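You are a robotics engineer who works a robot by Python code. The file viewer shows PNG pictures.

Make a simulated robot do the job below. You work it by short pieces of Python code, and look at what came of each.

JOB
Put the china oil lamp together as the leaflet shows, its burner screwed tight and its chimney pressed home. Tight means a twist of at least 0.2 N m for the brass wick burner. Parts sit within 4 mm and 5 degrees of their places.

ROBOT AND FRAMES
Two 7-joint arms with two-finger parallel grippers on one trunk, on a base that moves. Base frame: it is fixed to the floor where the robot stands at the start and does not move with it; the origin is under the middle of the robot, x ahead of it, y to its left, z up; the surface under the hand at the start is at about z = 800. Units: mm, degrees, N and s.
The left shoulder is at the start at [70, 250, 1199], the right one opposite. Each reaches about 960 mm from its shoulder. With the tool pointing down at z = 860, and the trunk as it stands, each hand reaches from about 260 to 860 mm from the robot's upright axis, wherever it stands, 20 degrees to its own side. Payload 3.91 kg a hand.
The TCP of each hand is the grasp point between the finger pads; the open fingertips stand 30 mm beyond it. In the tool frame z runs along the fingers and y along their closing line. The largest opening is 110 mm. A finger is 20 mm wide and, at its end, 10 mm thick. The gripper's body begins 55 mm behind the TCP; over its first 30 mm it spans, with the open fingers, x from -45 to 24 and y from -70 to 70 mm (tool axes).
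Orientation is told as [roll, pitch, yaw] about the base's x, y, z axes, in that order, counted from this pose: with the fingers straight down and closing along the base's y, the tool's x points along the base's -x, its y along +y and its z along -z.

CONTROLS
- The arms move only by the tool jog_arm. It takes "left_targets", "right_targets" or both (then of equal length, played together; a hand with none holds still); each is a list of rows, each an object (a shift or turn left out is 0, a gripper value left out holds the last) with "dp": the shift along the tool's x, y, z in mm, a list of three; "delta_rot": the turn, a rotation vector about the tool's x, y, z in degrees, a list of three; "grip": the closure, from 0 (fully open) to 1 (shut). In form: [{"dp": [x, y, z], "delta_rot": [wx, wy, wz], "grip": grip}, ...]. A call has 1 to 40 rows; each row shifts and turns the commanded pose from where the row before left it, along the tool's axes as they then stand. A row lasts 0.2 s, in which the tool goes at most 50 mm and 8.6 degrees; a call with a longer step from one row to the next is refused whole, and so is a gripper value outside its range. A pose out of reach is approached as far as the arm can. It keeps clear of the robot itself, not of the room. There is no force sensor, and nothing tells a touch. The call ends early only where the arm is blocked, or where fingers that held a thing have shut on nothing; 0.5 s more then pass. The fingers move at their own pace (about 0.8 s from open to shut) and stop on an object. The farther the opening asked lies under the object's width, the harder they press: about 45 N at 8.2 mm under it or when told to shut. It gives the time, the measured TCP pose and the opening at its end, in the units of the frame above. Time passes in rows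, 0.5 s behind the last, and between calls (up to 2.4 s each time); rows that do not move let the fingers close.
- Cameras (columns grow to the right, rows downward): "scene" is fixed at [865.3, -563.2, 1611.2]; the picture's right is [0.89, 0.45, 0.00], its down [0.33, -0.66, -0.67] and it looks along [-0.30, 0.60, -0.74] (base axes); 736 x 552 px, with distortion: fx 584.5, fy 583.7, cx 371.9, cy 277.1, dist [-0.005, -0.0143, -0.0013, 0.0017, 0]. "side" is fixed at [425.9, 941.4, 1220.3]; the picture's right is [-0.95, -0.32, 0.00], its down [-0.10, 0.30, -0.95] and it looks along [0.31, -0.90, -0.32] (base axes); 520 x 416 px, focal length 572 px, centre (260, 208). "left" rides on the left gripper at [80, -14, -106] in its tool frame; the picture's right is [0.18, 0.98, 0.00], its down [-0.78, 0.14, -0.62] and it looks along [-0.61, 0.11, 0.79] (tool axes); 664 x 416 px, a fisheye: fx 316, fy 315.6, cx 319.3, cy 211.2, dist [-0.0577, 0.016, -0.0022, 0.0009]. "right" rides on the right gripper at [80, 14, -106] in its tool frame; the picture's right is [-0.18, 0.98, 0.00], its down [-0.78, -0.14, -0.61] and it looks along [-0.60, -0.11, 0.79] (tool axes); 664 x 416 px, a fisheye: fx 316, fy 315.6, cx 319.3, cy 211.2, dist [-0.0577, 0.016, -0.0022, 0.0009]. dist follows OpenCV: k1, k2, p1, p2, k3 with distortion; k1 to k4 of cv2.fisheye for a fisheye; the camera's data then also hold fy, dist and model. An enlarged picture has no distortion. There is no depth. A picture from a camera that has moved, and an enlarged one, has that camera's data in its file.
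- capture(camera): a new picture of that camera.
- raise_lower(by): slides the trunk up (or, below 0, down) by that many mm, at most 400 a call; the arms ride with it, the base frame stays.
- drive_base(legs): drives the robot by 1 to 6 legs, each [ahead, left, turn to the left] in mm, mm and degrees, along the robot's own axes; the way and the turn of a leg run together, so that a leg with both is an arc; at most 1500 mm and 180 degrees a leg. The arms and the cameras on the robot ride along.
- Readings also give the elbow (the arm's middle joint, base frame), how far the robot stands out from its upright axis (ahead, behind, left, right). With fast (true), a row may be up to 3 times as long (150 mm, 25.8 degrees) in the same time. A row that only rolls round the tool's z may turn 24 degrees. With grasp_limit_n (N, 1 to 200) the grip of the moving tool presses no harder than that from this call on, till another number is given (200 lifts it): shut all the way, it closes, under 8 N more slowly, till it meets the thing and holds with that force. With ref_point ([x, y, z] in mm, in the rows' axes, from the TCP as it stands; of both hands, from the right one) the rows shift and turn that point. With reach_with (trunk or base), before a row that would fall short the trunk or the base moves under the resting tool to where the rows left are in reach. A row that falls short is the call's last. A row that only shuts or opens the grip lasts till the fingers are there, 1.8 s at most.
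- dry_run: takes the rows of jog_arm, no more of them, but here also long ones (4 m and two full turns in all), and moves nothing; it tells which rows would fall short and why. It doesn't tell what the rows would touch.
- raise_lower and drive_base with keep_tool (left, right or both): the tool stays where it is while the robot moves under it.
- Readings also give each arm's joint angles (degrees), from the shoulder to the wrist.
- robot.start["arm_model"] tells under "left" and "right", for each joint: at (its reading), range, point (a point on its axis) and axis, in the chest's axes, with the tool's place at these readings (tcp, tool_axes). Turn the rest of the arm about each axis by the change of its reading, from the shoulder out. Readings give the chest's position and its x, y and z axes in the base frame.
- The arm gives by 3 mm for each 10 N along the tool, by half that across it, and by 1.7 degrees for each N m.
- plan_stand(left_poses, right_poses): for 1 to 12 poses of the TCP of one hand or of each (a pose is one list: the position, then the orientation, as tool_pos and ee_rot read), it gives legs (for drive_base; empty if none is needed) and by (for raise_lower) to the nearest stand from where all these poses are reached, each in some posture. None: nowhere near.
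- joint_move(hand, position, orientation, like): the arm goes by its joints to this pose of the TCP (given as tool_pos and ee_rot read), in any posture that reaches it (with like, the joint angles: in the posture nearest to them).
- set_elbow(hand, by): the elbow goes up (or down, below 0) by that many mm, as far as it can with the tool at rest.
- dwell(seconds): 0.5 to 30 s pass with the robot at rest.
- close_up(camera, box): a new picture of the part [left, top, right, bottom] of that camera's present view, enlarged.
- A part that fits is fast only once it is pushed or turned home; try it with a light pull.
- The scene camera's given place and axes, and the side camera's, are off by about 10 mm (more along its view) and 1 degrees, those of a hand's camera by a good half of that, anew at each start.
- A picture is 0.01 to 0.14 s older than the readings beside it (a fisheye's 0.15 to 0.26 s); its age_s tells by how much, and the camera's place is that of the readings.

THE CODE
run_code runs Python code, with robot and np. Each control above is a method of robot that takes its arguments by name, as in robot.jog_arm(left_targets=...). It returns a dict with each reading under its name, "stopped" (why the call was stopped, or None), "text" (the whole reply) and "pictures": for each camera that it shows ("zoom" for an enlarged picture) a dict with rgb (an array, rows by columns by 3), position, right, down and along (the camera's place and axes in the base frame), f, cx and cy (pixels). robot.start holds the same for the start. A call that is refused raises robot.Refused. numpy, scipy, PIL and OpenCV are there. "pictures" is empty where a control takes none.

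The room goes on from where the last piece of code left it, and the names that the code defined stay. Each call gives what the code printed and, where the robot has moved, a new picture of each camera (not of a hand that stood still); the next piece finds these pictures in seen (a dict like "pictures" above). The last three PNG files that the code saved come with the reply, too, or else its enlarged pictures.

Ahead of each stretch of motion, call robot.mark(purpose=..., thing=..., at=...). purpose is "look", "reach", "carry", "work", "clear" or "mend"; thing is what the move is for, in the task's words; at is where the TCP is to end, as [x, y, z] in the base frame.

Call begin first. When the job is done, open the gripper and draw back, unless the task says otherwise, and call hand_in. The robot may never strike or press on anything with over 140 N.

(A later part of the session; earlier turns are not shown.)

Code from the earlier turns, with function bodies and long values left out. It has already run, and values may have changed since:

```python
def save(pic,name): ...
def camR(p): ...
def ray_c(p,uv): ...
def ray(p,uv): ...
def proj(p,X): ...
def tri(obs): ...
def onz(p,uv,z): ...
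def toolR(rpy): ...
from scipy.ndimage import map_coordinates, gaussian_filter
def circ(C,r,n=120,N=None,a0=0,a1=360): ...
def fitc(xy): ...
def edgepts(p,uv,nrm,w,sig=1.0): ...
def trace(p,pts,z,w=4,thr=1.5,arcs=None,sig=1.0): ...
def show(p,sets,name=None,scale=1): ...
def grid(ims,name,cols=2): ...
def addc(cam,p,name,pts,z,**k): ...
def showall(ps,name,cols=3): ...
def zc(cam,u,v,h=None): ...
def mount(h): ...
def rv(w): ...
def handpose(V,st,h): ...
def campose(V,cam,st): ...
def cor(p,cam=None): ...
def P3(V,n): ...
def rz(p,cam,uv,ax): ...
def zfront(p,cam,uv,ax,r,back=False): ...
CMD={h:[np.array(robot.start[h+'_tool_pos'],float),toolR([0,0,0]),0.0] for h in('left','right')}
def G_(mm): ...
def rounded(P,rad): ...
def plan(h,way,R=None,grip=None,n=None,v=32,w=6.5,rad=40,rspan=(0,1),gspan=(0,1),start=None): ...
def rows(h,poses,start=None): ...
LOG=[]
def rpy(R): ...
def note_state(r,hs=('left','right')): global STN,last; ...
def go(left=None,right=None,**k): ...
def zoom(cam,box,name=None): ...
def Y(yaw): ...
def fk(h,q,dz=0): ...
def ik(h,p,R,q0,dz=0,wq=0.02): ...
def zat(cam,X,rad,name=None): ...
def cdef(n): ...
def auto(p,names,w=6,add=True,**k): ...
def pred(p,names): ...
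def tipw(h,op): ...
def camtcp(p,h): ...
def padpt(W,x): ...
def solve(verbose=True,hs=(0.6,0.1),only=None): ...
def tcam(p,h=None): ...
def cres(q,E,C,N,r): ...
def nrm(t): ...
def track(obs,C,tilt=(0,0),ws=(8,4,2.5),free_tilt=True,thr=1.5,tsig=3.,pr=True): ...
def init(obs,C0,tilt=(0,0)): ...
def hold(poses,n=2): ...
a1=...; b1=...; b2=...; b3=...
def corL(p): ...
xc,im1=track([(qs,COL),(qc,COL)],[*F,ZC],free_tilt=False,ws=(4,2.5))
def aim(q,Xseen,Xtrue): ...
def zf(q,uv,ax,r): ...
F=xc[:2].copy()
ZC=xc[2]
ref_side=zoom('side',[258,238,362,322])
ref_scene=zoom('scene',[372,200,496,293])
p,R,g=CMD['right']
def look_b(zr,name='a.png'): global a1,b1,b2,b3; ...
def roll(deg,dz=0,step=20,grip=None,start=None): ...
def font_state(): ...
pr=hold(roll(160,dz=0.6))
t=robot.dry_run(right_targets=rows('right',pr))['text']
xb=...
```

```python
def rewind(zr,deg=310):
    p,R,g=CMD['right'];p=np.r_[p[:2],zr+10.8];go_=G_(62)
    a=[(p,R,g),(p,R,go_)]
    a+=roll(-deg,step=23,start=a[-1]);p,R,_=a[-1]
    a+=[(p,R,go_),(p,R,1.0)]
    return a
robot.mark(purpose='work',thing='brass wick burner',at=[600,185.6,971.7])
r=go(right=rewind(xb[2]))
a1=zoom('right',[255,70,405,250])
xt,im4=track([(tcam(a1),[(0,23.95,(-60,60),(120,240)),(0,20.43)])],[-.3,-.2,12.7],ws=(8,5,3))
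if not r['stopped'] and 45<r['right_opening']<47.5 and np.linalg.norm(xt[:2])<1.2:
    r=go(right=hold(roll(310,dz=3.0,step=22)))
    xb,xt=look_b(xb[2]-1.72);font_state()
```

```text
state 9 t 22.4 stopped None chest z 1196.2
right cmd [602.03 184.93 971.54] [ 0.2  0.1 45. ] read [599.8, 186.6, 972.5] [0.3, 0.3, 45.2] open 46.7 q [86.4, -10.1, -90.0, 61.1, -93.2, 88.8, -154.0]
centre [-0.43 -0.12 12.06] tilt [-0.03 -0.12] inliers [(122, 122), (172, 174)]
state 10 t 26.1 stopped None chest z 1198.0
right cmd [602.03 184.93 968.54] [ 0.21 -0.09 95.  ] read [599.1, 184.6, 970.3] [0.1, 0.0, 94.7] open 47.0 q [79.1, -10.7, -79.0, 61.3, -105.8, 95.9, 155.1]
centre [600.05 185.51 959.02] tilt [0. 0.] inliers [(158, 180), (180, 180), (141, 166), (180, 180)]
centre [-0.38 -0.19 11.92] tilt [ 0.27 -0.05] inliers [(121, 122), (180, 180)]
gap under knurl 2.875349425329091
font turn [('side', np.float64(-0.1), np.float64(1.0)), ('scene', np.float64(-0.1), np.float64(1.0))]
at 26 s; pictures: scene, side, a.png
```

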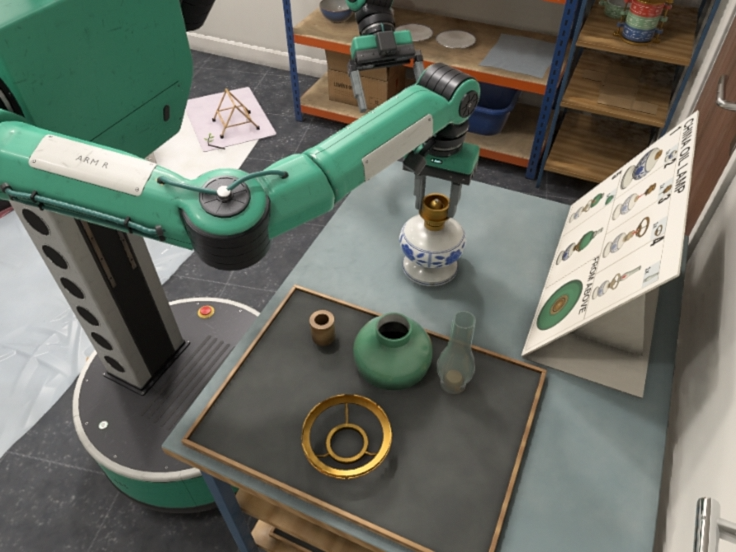

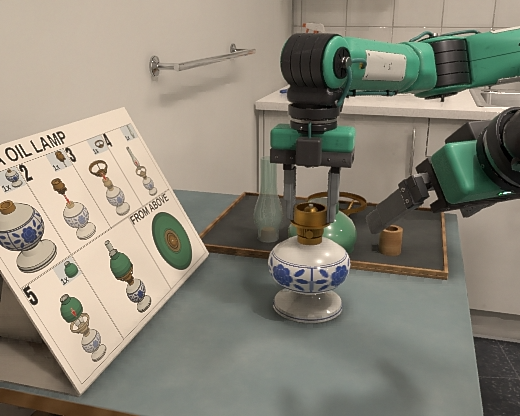

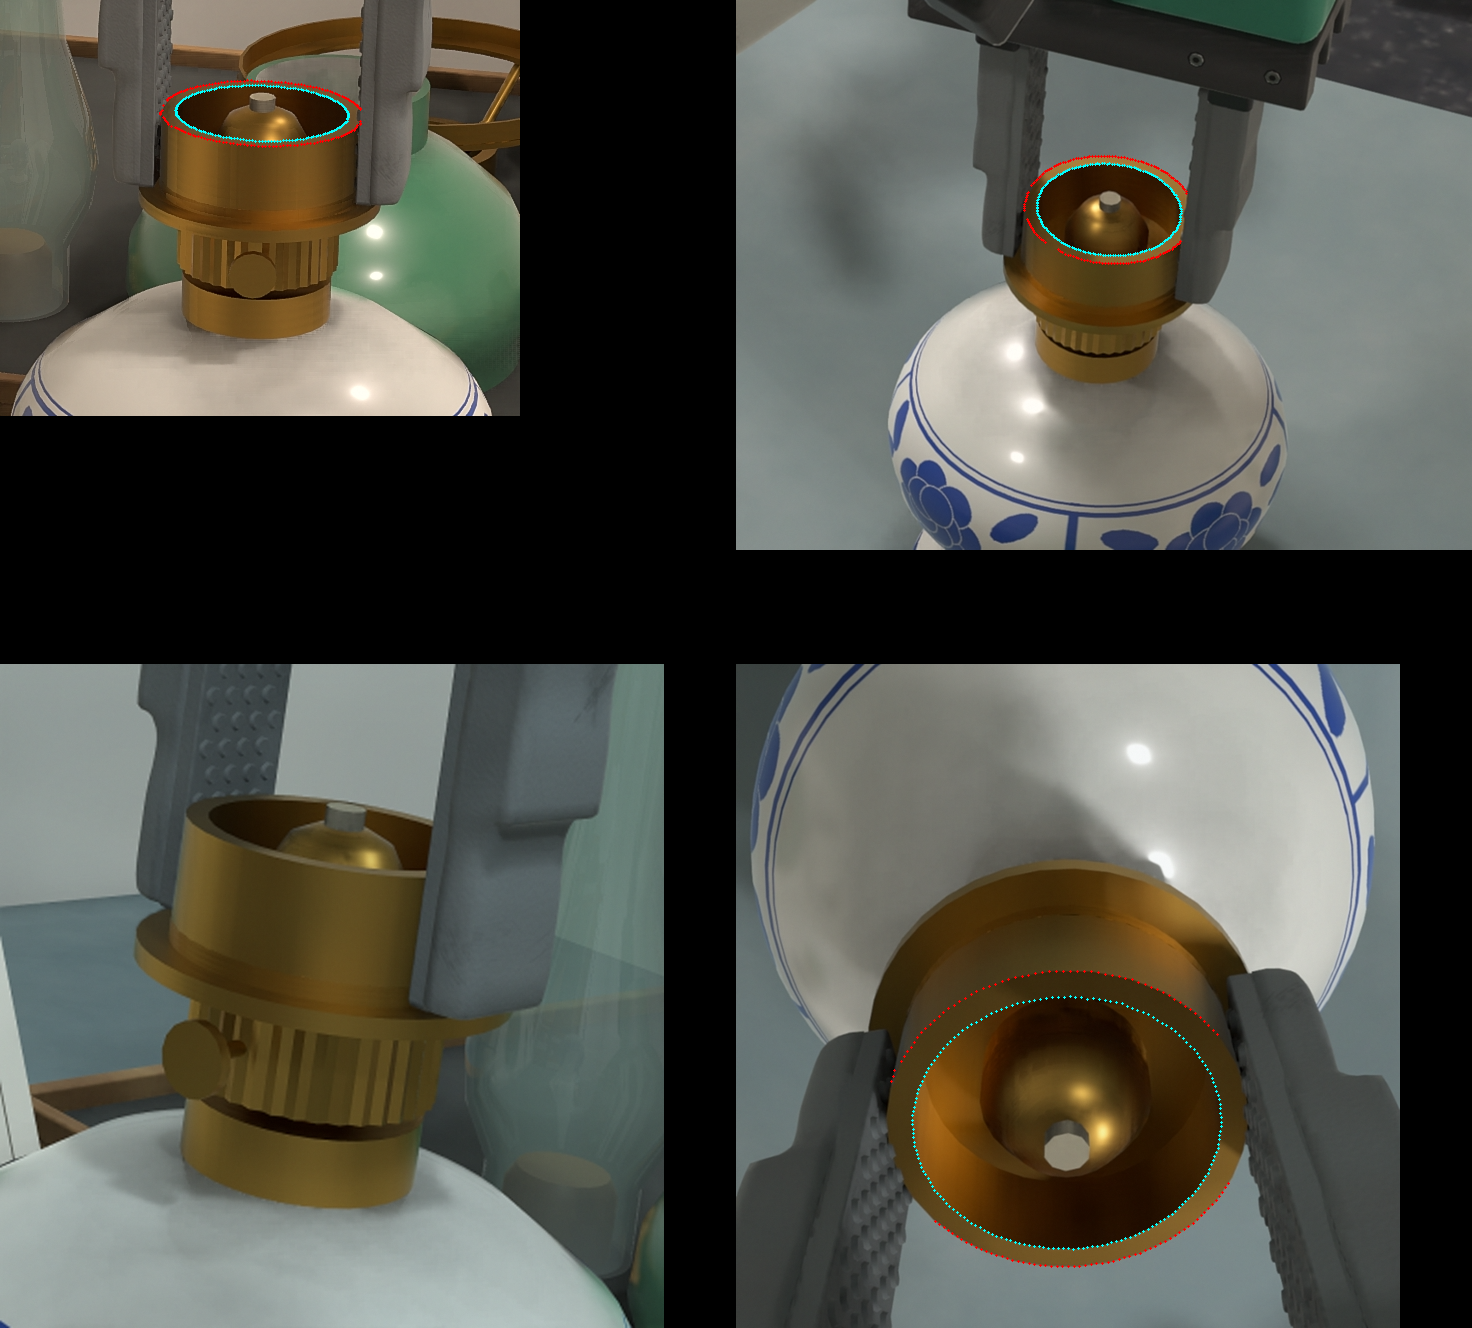

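```python
robot.mark(purpose='work',thing='brass wick burner',at=[600,185.6,970])
r=go(right=rewind(xb[2]+0.7))
a1=zoom('right',[255,70,405,250])
xt,im4=track([(tcam(a1),[(0,23.95,(-60,60),(120,240)),(0,20.43)])],[-.3,-.2,12.7],ws=(8,5,3))
if not r['stopped'] and 45<r['right_opening']<47.8 and np.linalg.norm(xt[:2])<1.2:
    r=go(right=hold(roll(310,dz=3.0,step=22)))
    xb,xt=look_b(xb[2]-1.72);font_state()
    gp=zat('left',[*F,922],22);save(gp['rgb'][::-1,::-1],'b.png')
```

```text
state 11 t 31.0 stopped None chest z 1197.6
right cmd [602.03 184.93 970.52] [ 0.2  0.1 45. ] read [600.7, 185.8, 971.8] [0.2, 0.2, 45.2] open 46.9 q [86.1, -10.1, -89.8, 61.2, -93.7, 88.9, -154.0]
centre [-0.56 -0.18 13.07] tilt [ 0.06 -0.04] inliers [(122, 122), (172, 173)]
state 12 t 34.7 stopped None chest z 1197.8
right cmd [602.03 184.93 967.52] [ 0.21 -0.09 95.  ] read [599.8, 185.8, 970.7] [0.0, 0.0, 95.4] open 46.9 q [79.0, -10.7, -78.9, 61.3, -105.9, 95.9, 154.7]
centre [600.06 185.47 957.31] tilt [0. 0.] inliers [(165, 180), (179, 180), (141, 164), (180, 180)]
centre [-0.56 -0.19 13.04] tilt [ 0.23 -0.01] inliers [(121, 122), (180, 180)]
gap under knurl 1.1622846686972252
font turn [('side', np.float64(-0.2), np.float64(1.0)), ('scene', np.float64(-0.1), np.float64(1.0))]
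at 35 s; pictures: scene, side, a.png, b.png
```

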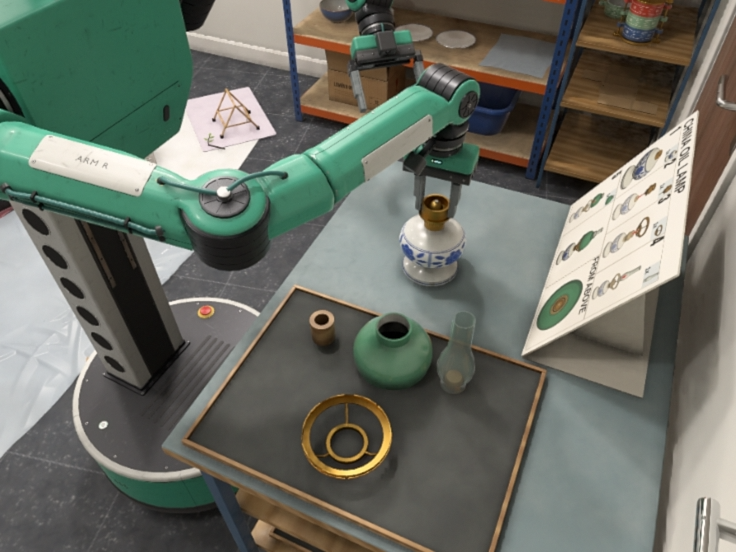

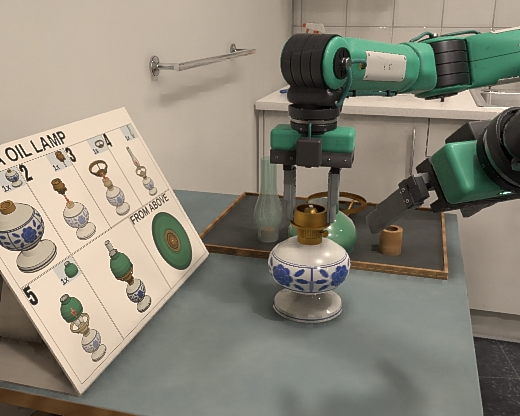

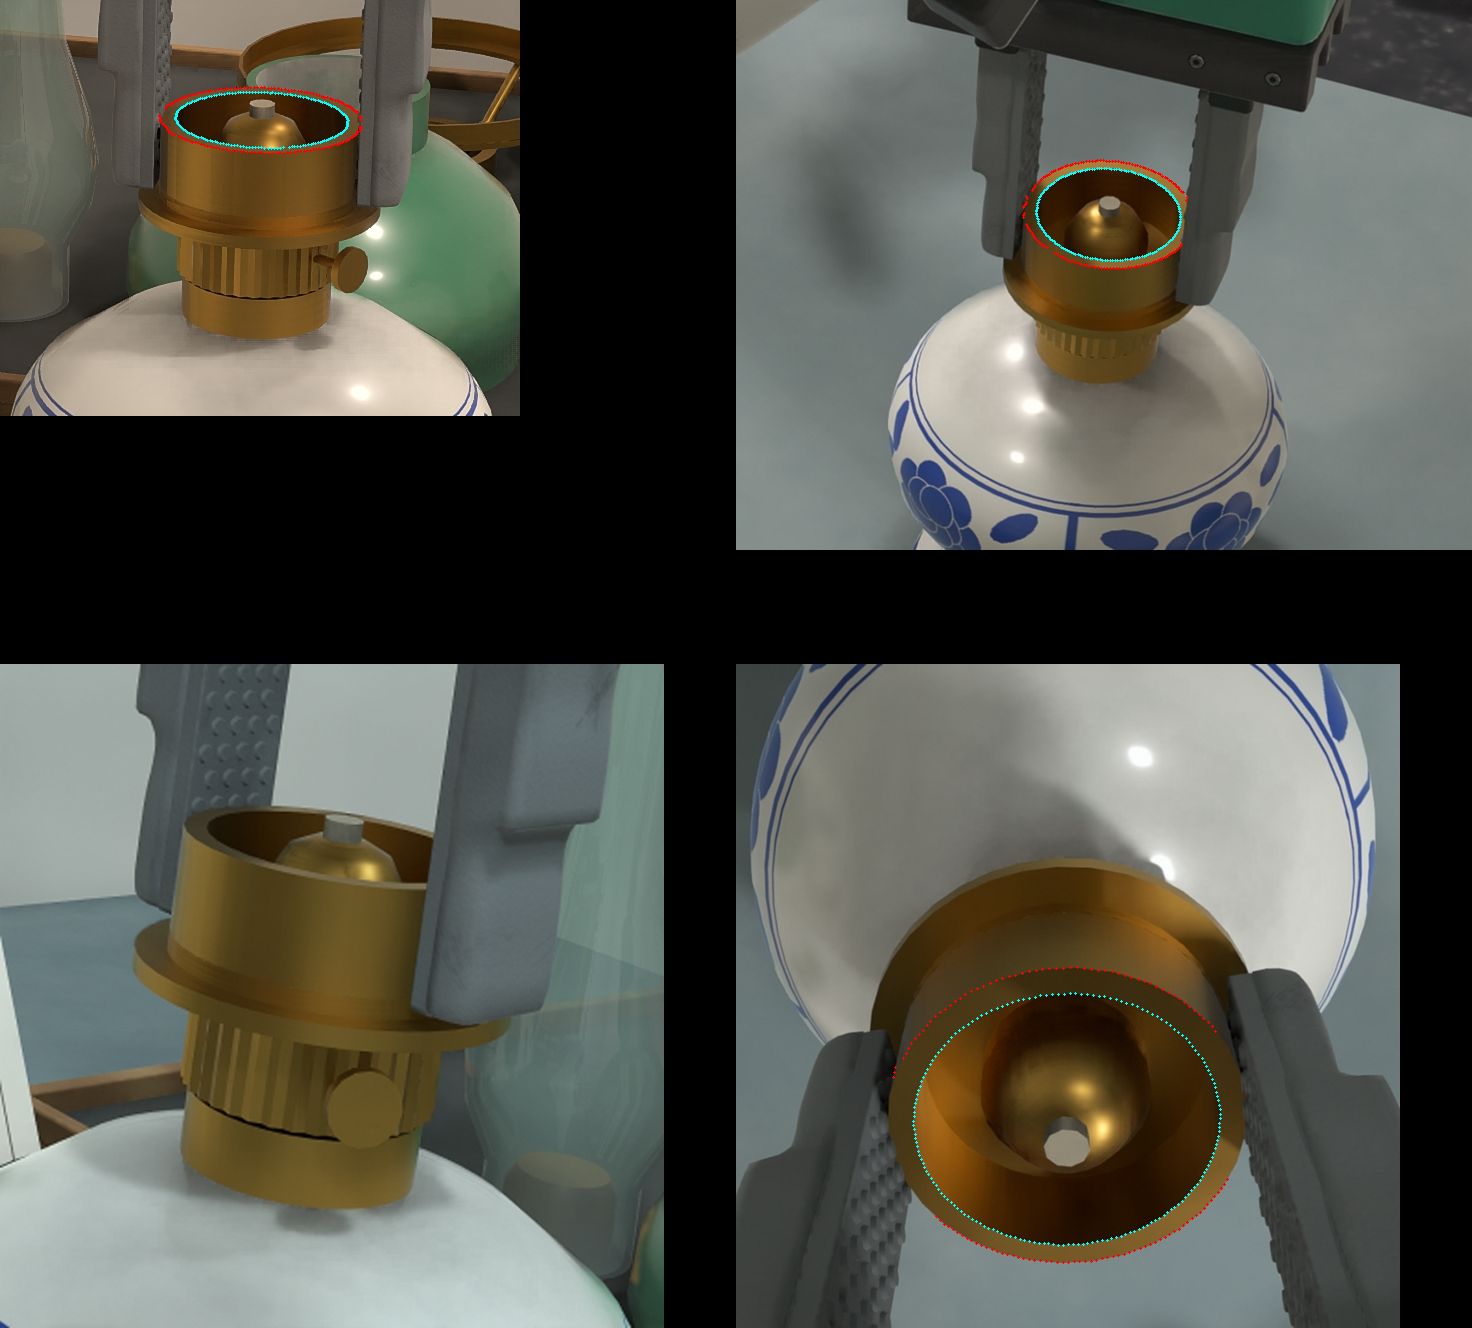

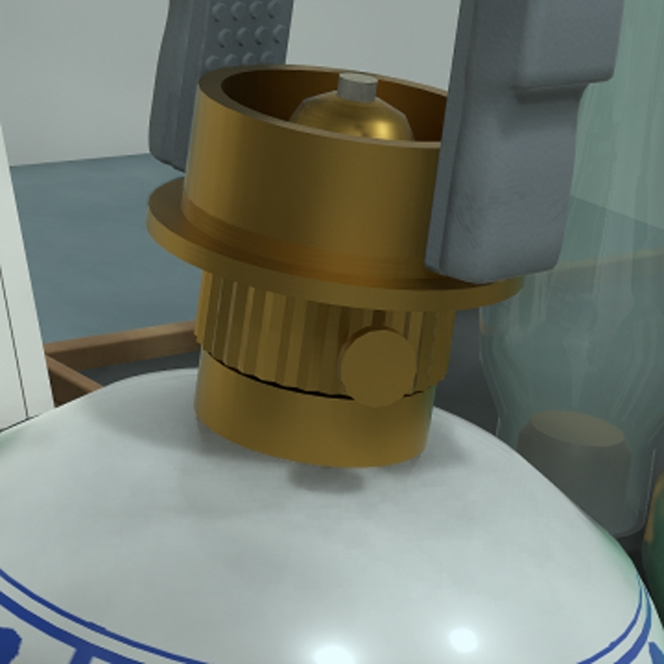

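```python
def wrap(a): return (a+180)%360-180
for st,c,rd in LOG[3:]:
    yc=rpy(c['right'][1])[2];print(st,'lag by reading',round(wrap(rd['right_ee_rot'][2]-yc),2),'by joints',round(wrap(rpy(fk('right',rd['right_joint angles'])[1])[2]-yc),2))
def lag():
    global a6,im6
    yc=rpy(CMD['right'][1])[2];Cs,rs=cdef('sh_i');a6=zat('right',Cs,45)
    T=np.r_[xb[:2],xb[2]+xt[2]];R=Y(yc);T=T-R@[xt[0],xt[1],0]
    q=tcam(a6);q.update(position=T+R@q['position'],right=R@q['right'],down=R@q['down'],along=R@q['along'])
    try:
        x,im6=track([(q,[(0,rs)])],Cs,ws=(16,10,5,3),free_tilt=False,thr=3)
        X=onz(q,proj(q,x[:3]),Cs[2])[0];az=lambda X:np.degrees(np.arctan2(X[1]-T[1],X[0]-T[0]));v=round(az(Cs)-az(X),2)
    except Exception as e: v=None;im6=[a6['rgb']]
    out=(round(wrap(last['right_ee_rot'][2]-yc),2),round(wrap(rpy(fk('right',last['right_joint angles'])[1])[2]-yc),2),round(wrap(rpy(camtcp(a6,'right')[1])[2]-yc),2),v)
    print('LAG reading, joints, camera data, picture:',*out);return out
robot.mark(purpose='work',thing='brass wick burner',at=[600,185.6,969])
r=go(right=rewind(xb[2]+0.7,deg=300))
a1=zoom('right',[255,70,405,250])
xt,im4=track([(tcam(a1),[(0,23.95,(-60,60),(120,240)),(0,20.43)])],[-.3,-.2,12.7],ws=(8,5,3))
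if not r['stopped'] and 45<r['right_opening']<47.8 and np.linalg.norm(xt[:2])<1.2:
    a=roll(8,dz=3.0);a+=roll(142,dz=2.7,step=22,start=a[-1])
    r=go(right=hold(a))
    xb,xt=look_b(xb[2]-0.83);font_state();lag();grid(im6,'b.png',1)
```

```text
4 lag by reading -0.1 by joints 0.01
5 lag by reading -0.1 by joints -0.08
6 lag by reading 0.0 by joints -0.03
7 lag by reading 0.2 by joints 0.2
8 lag by reading -0.1 by joints 0.04
9 lag by reading 0.2 by joints 0.22
10 lag by reading -0.3 by joints 0.01
11 lag by reading 0.2 by joints 0.32
12 lag by reading 0.4 by joints 0.38
state 13 t 39.8 stopped None chest z 1197.0
right cmd [602.03 184.93 968.81] [ 0.18  0.13 35.  ] read [599.3, 186.0, 970.2] [0.2, 0.2, 35.4] open 46.9 q [85.7, -10.0, -89.4, 61.3, -94.2, 89.0, -144.2]
centre [-0.68 -0.16 12.6 ] tilt [-0.13 -0.18] inliers [(121, 122), (172, 174)]
state 14 t 42.0 stopped None chest z 1199.3
right cmd [602.03 184.93 963.11] [  -0.22   -0.03 -115.  ] read [600.0, 188.0, 967.3] [0.0, 0.3, -114.0] open 46.9 q [83.3, -10.2, -86.0, 61.1, -98.5, 90.9, 5.0]
centre [600.08 185.46 956.48] tilt [0. 0.] inliers [(140, 152), (142, 156), (117, 153), (130, 140)]
centre [-0.72 -0.17 12.59] tilt [-0.19 -0.11] inliers [(121, 122), (177, 178)]
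gap under knurl 0.33163479977417865
font turn [('side', np.float64(-0.2), np.float64(1.0)), ('scene', np.float64(-0.1), np.float64(1.0))]
LAG reading, joints, camera data, picture: 1.0 0.96 0.85 None
at 42 s; pictures: scene, right, side, a.png, b.png
```

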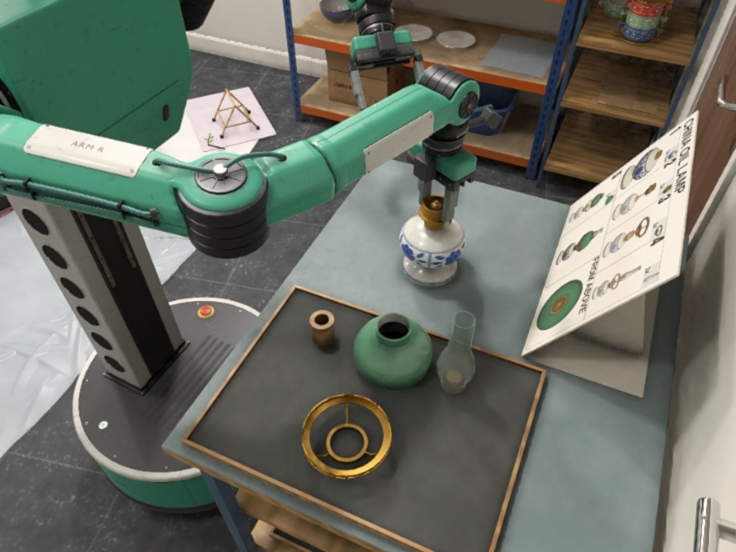

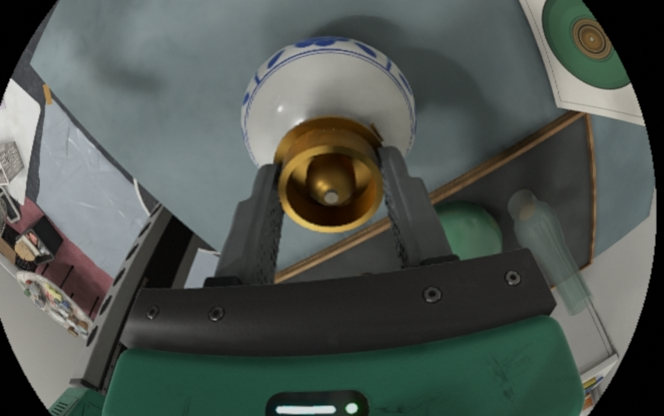

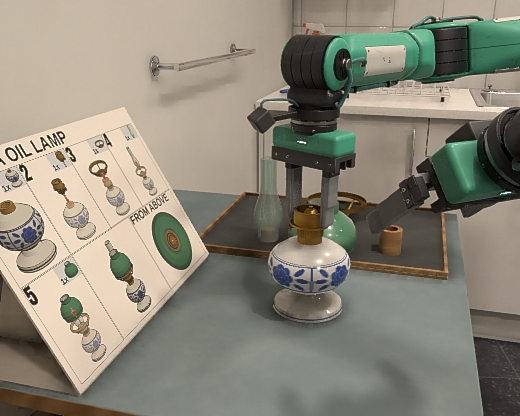

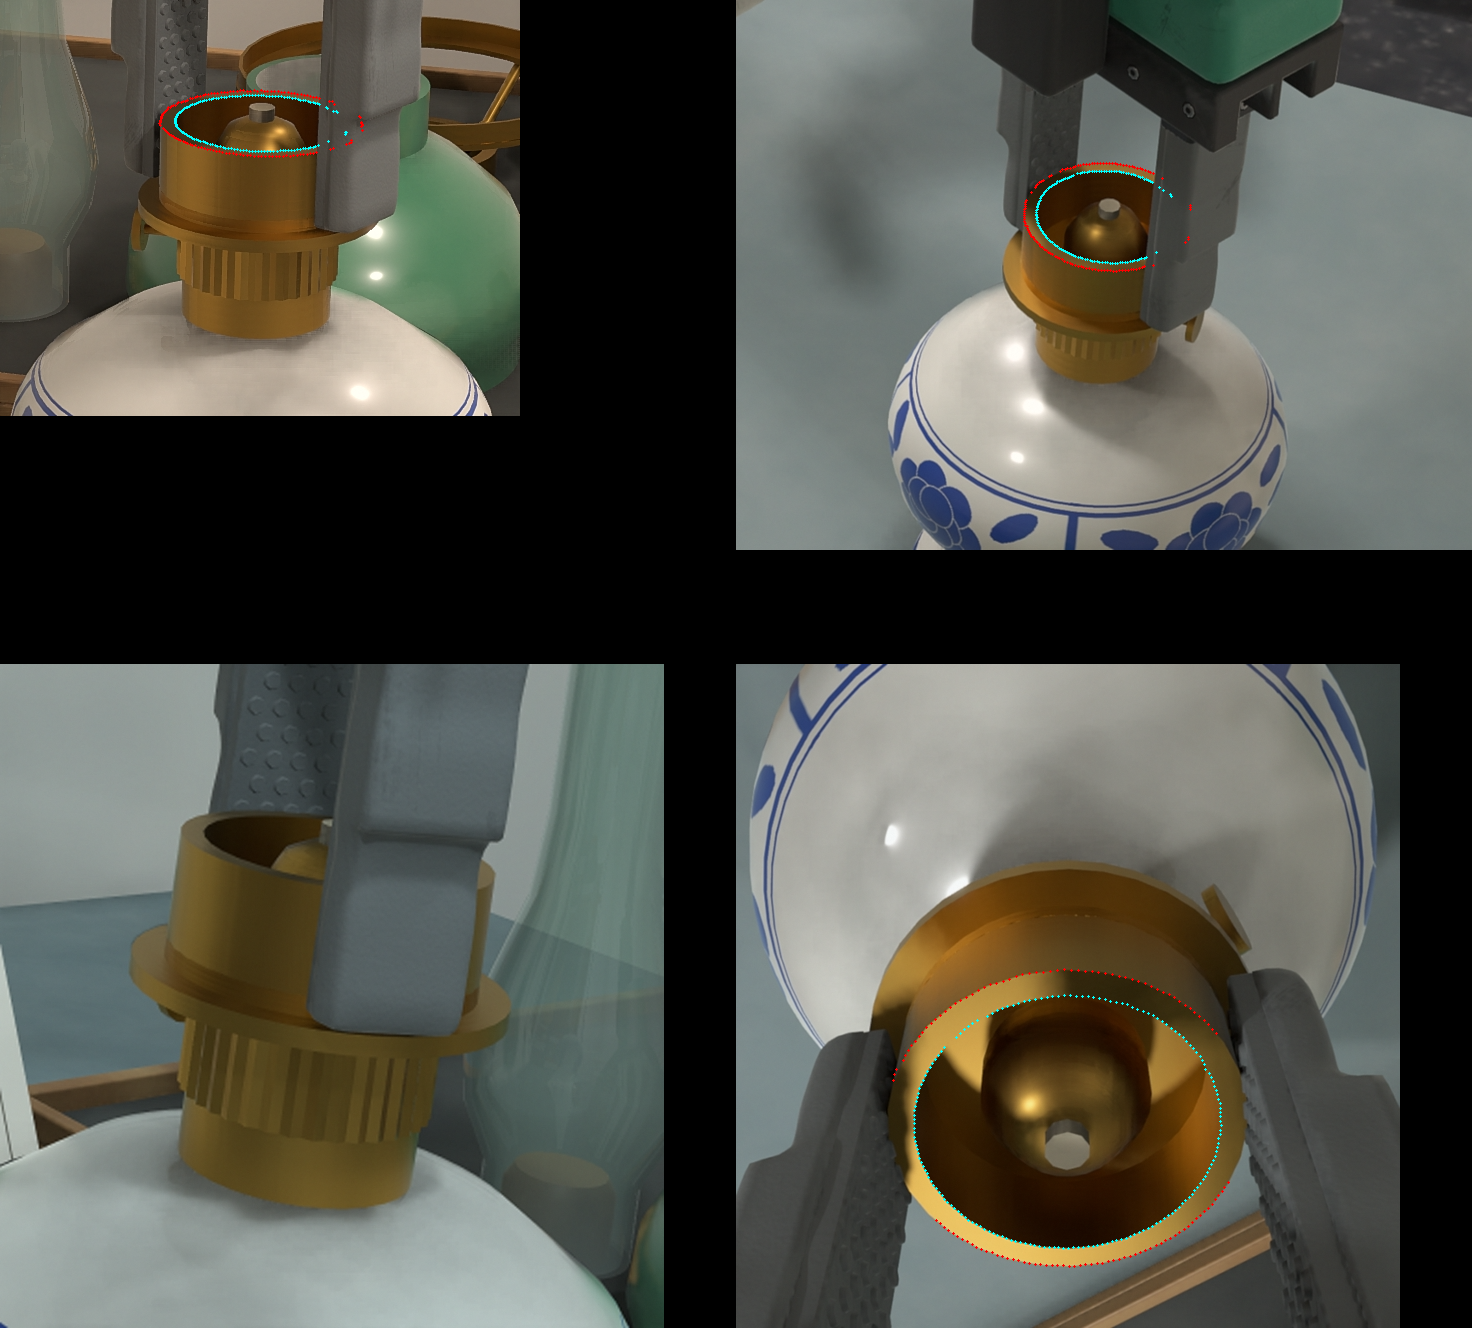

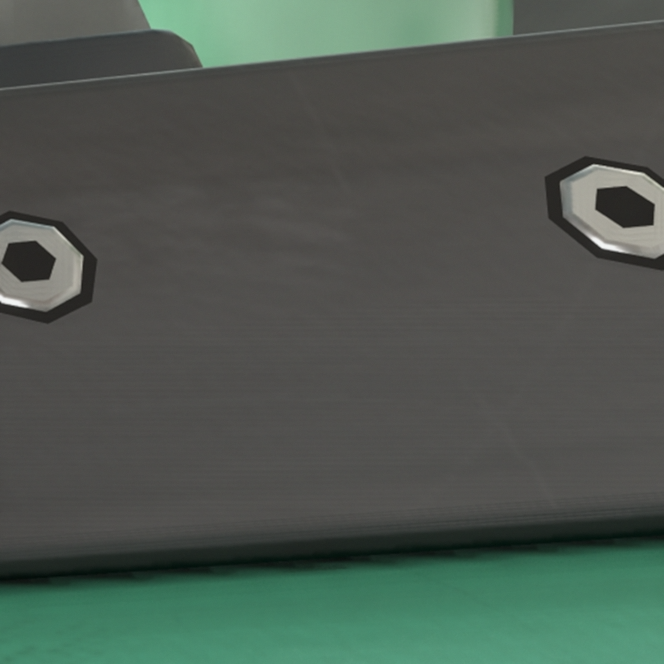

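```python
def lag():
    yc=rpy(CMD['right'][1])[2]
    out=(round(wrap(last['right_ee_rot'][2]-yc),2),round(wrap(rpy(fk('right',last['right_joint angles'])[1])[2]-yc),2),round(wrap(rpy(camtcp(a1,'right')[1])[2]-yc),2))
    print('LAG reading, joints, camera data:',*out,'base',last['robot x, y, heading'],last['chest axes'][0]);return out
KN=[zoom('right',[345,105,400,160])]
robot.mark(purpose='work',thing='brass wick burner',at=[600,185.6,968.5])
a=roll(5);a+=roll(5,start=a[-1])
r=go(right=hold(a,3))
xb,xt=look_b(xb[2]);font_state();lag()
KN.append(zoom('right',[345,105,400,160]));grid([k['rgb'] for k in KN[-2:]],'b.png')
```

```text
state 15 t 43.1 stopped None chest z 1199.3
right cmd [602.03 184.93 963.11] [  -0.21   -0.06 -125.  ] read [599.8, 185.7, 967.9] [-0.2, 0.2, -124.3] open 46.6 q [83.0, -10.1, -85.7, 61.2, -98.7, 91.1, 15.2]
centre [600.08 185.45 956.49] tilt [0. 0.] inliers [(132, 150), (139, 159), (108, 118), (113, 125)]
centre [ 0.21 -0.18 11.28] tilt [-0.03  0.16] inliers [(121, 121), (178, 178)]
gap under knurl 0.3496246537224579
font turn [('side', np.float64(-0.2), np.float64(1.0)), ('scene', np.float64(-0.1), np.float64(1.0))]
LAG reading, joints, camera data: 0.7 0.72 0.67 base [2.7, -3.0, 0.1] [1.0, 0.0, -0.0025]
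at 43 s; pictures: scene, right, side, a.png, b.png
```

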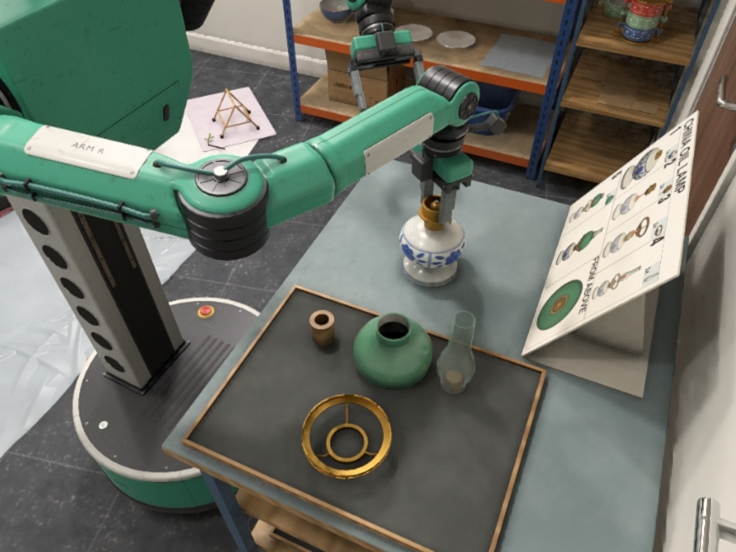

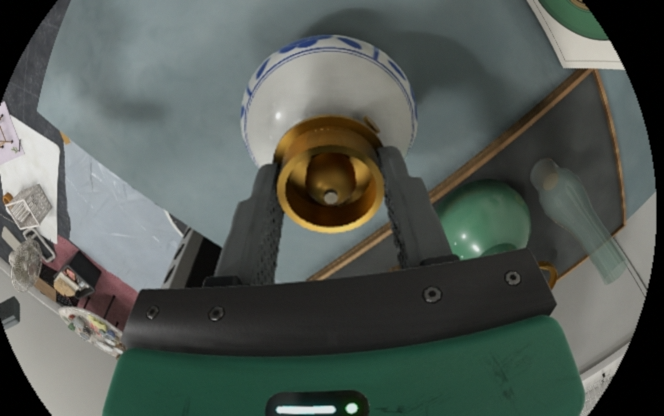

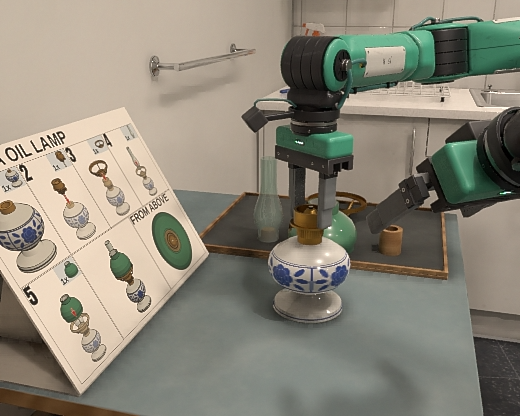

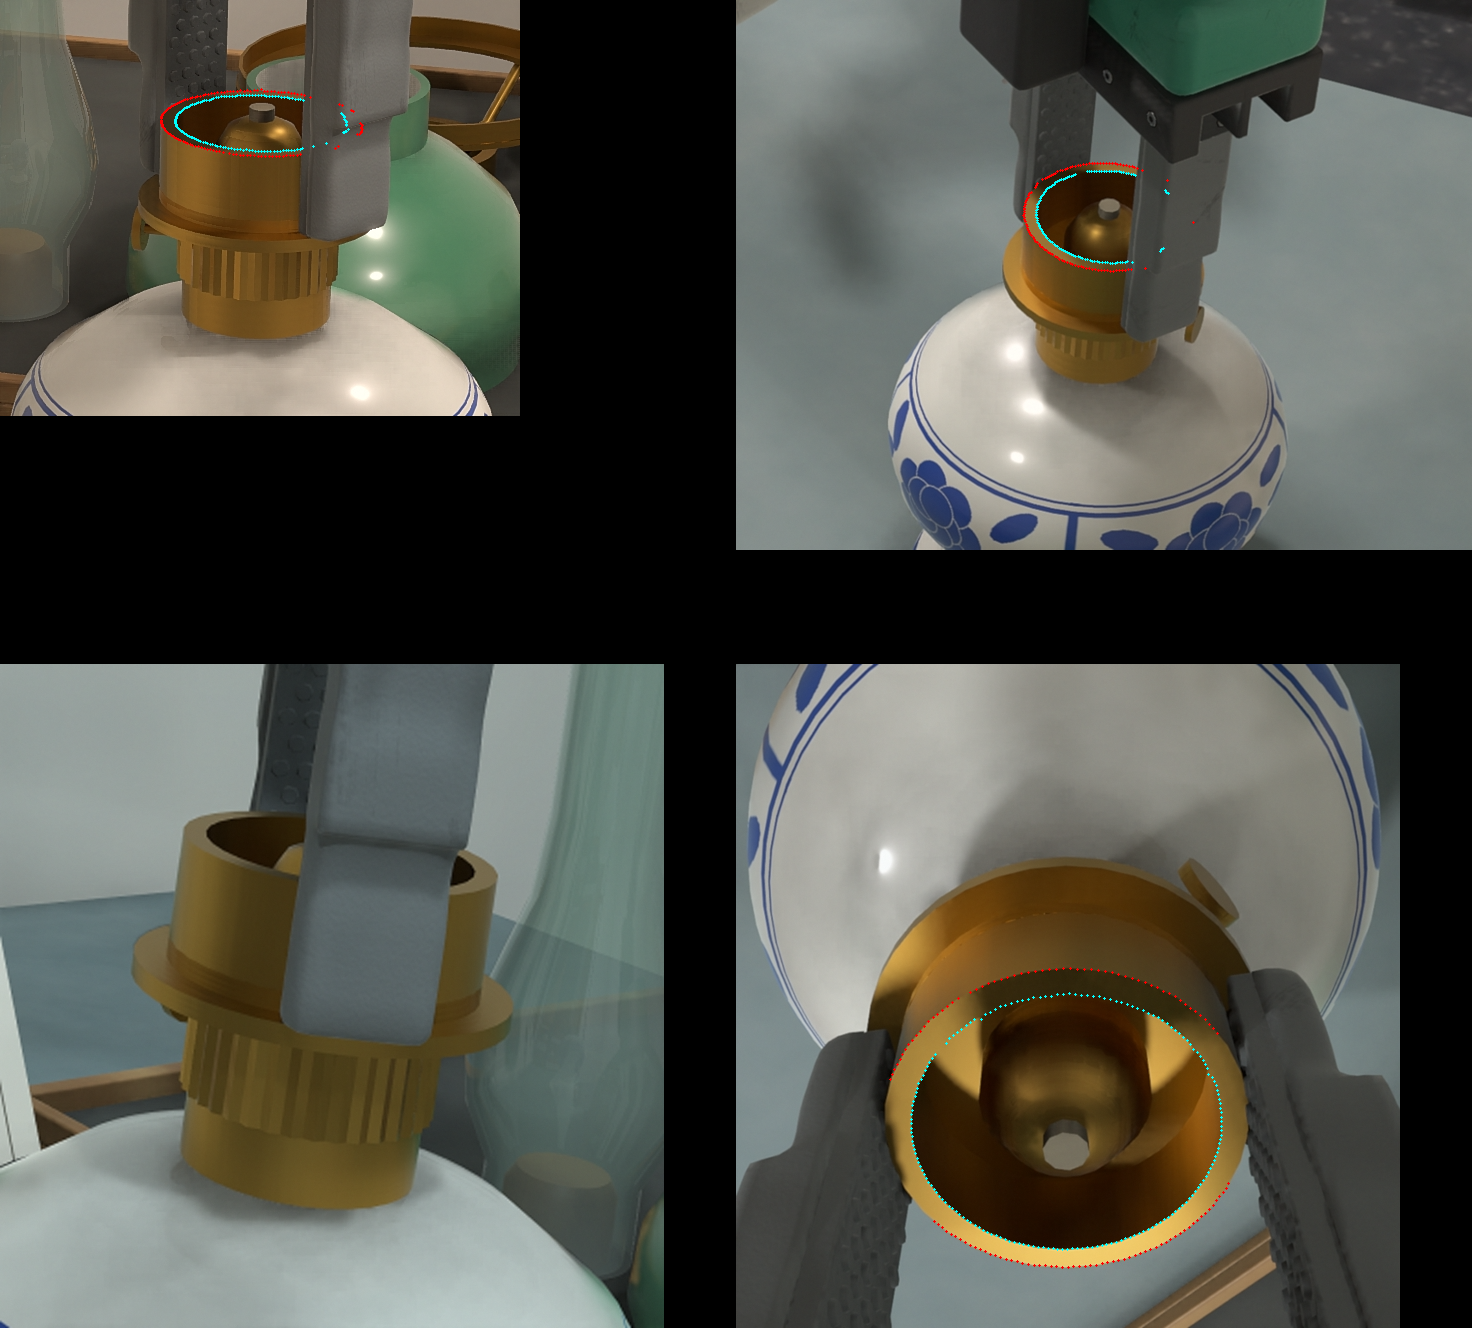

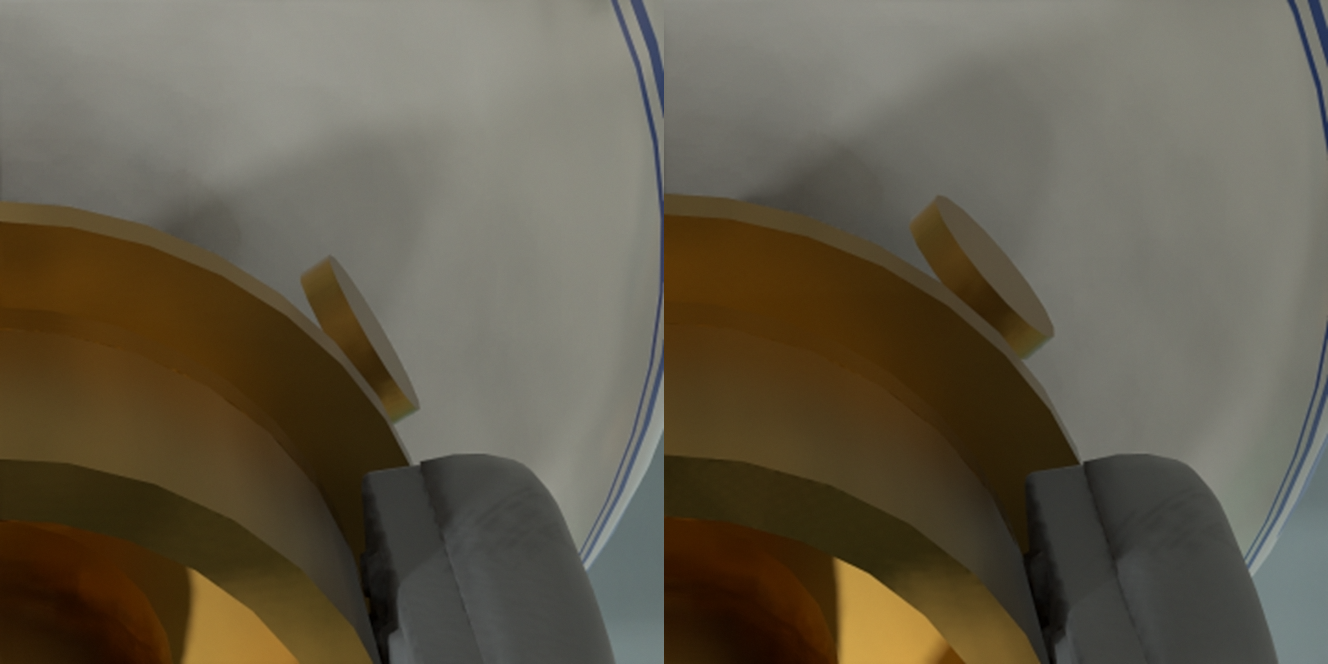

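```python
W0=zoom('right',[545,40,605,100])
robot.mark(purpose='work',thing='brass wick burner',at=[600,185.6,968])
p,R,g=CMD['right']
a=[(p,R,1.0)]*2
for k in range(2): a+=roll(1.0,start=a[-1])
r=go(right=hold(a,2),grasp_limit_n=200)
xb,xt=look_b(xb[2]);font_state();lag()
KN.append(zoom('right',[345,105,400,160]));W1=zoom('right',[545,40,605,100]);grid([k['rgb'] for k in KN[-2:]+[W0,W1]],'b.png')
```

```text
state 16 t 44.4 stopped None chest z 1199.3
right cmd [602.03 184.93 963.11] [  -0.21   -0.07 -127.  ] read [600.3, 186.1, 967.9] [-0.1, 0.0, -126.2] open 46.5 q [83.0, -10.2, -85.8, 60.9, -98.7, 91.3, 17.1]
centre [600.1  185.44 956.5 ] tilt [0. 0.] inliers [(121, 137), (133, 152), (102, 116), (109, 125)]
centre [-0.39 -0.14 11.2 ] tilt [0.07 0.08] inliers [(122, 122), (180, 180)]
gap under knurl 0.351314936832523
font turn [('side', np.float64(-0.2), np.float64(1.0)), ('scene', np.float64(-0.1), np.float64(1.0))]
LAG reading, joints, camera data: 0.8 0.64 0.7 base [2.7, -3.0, 0.1] [1.0, 0.0, -0.0026]
at 44 s; pictures: scene, side, a.png, b.png
```

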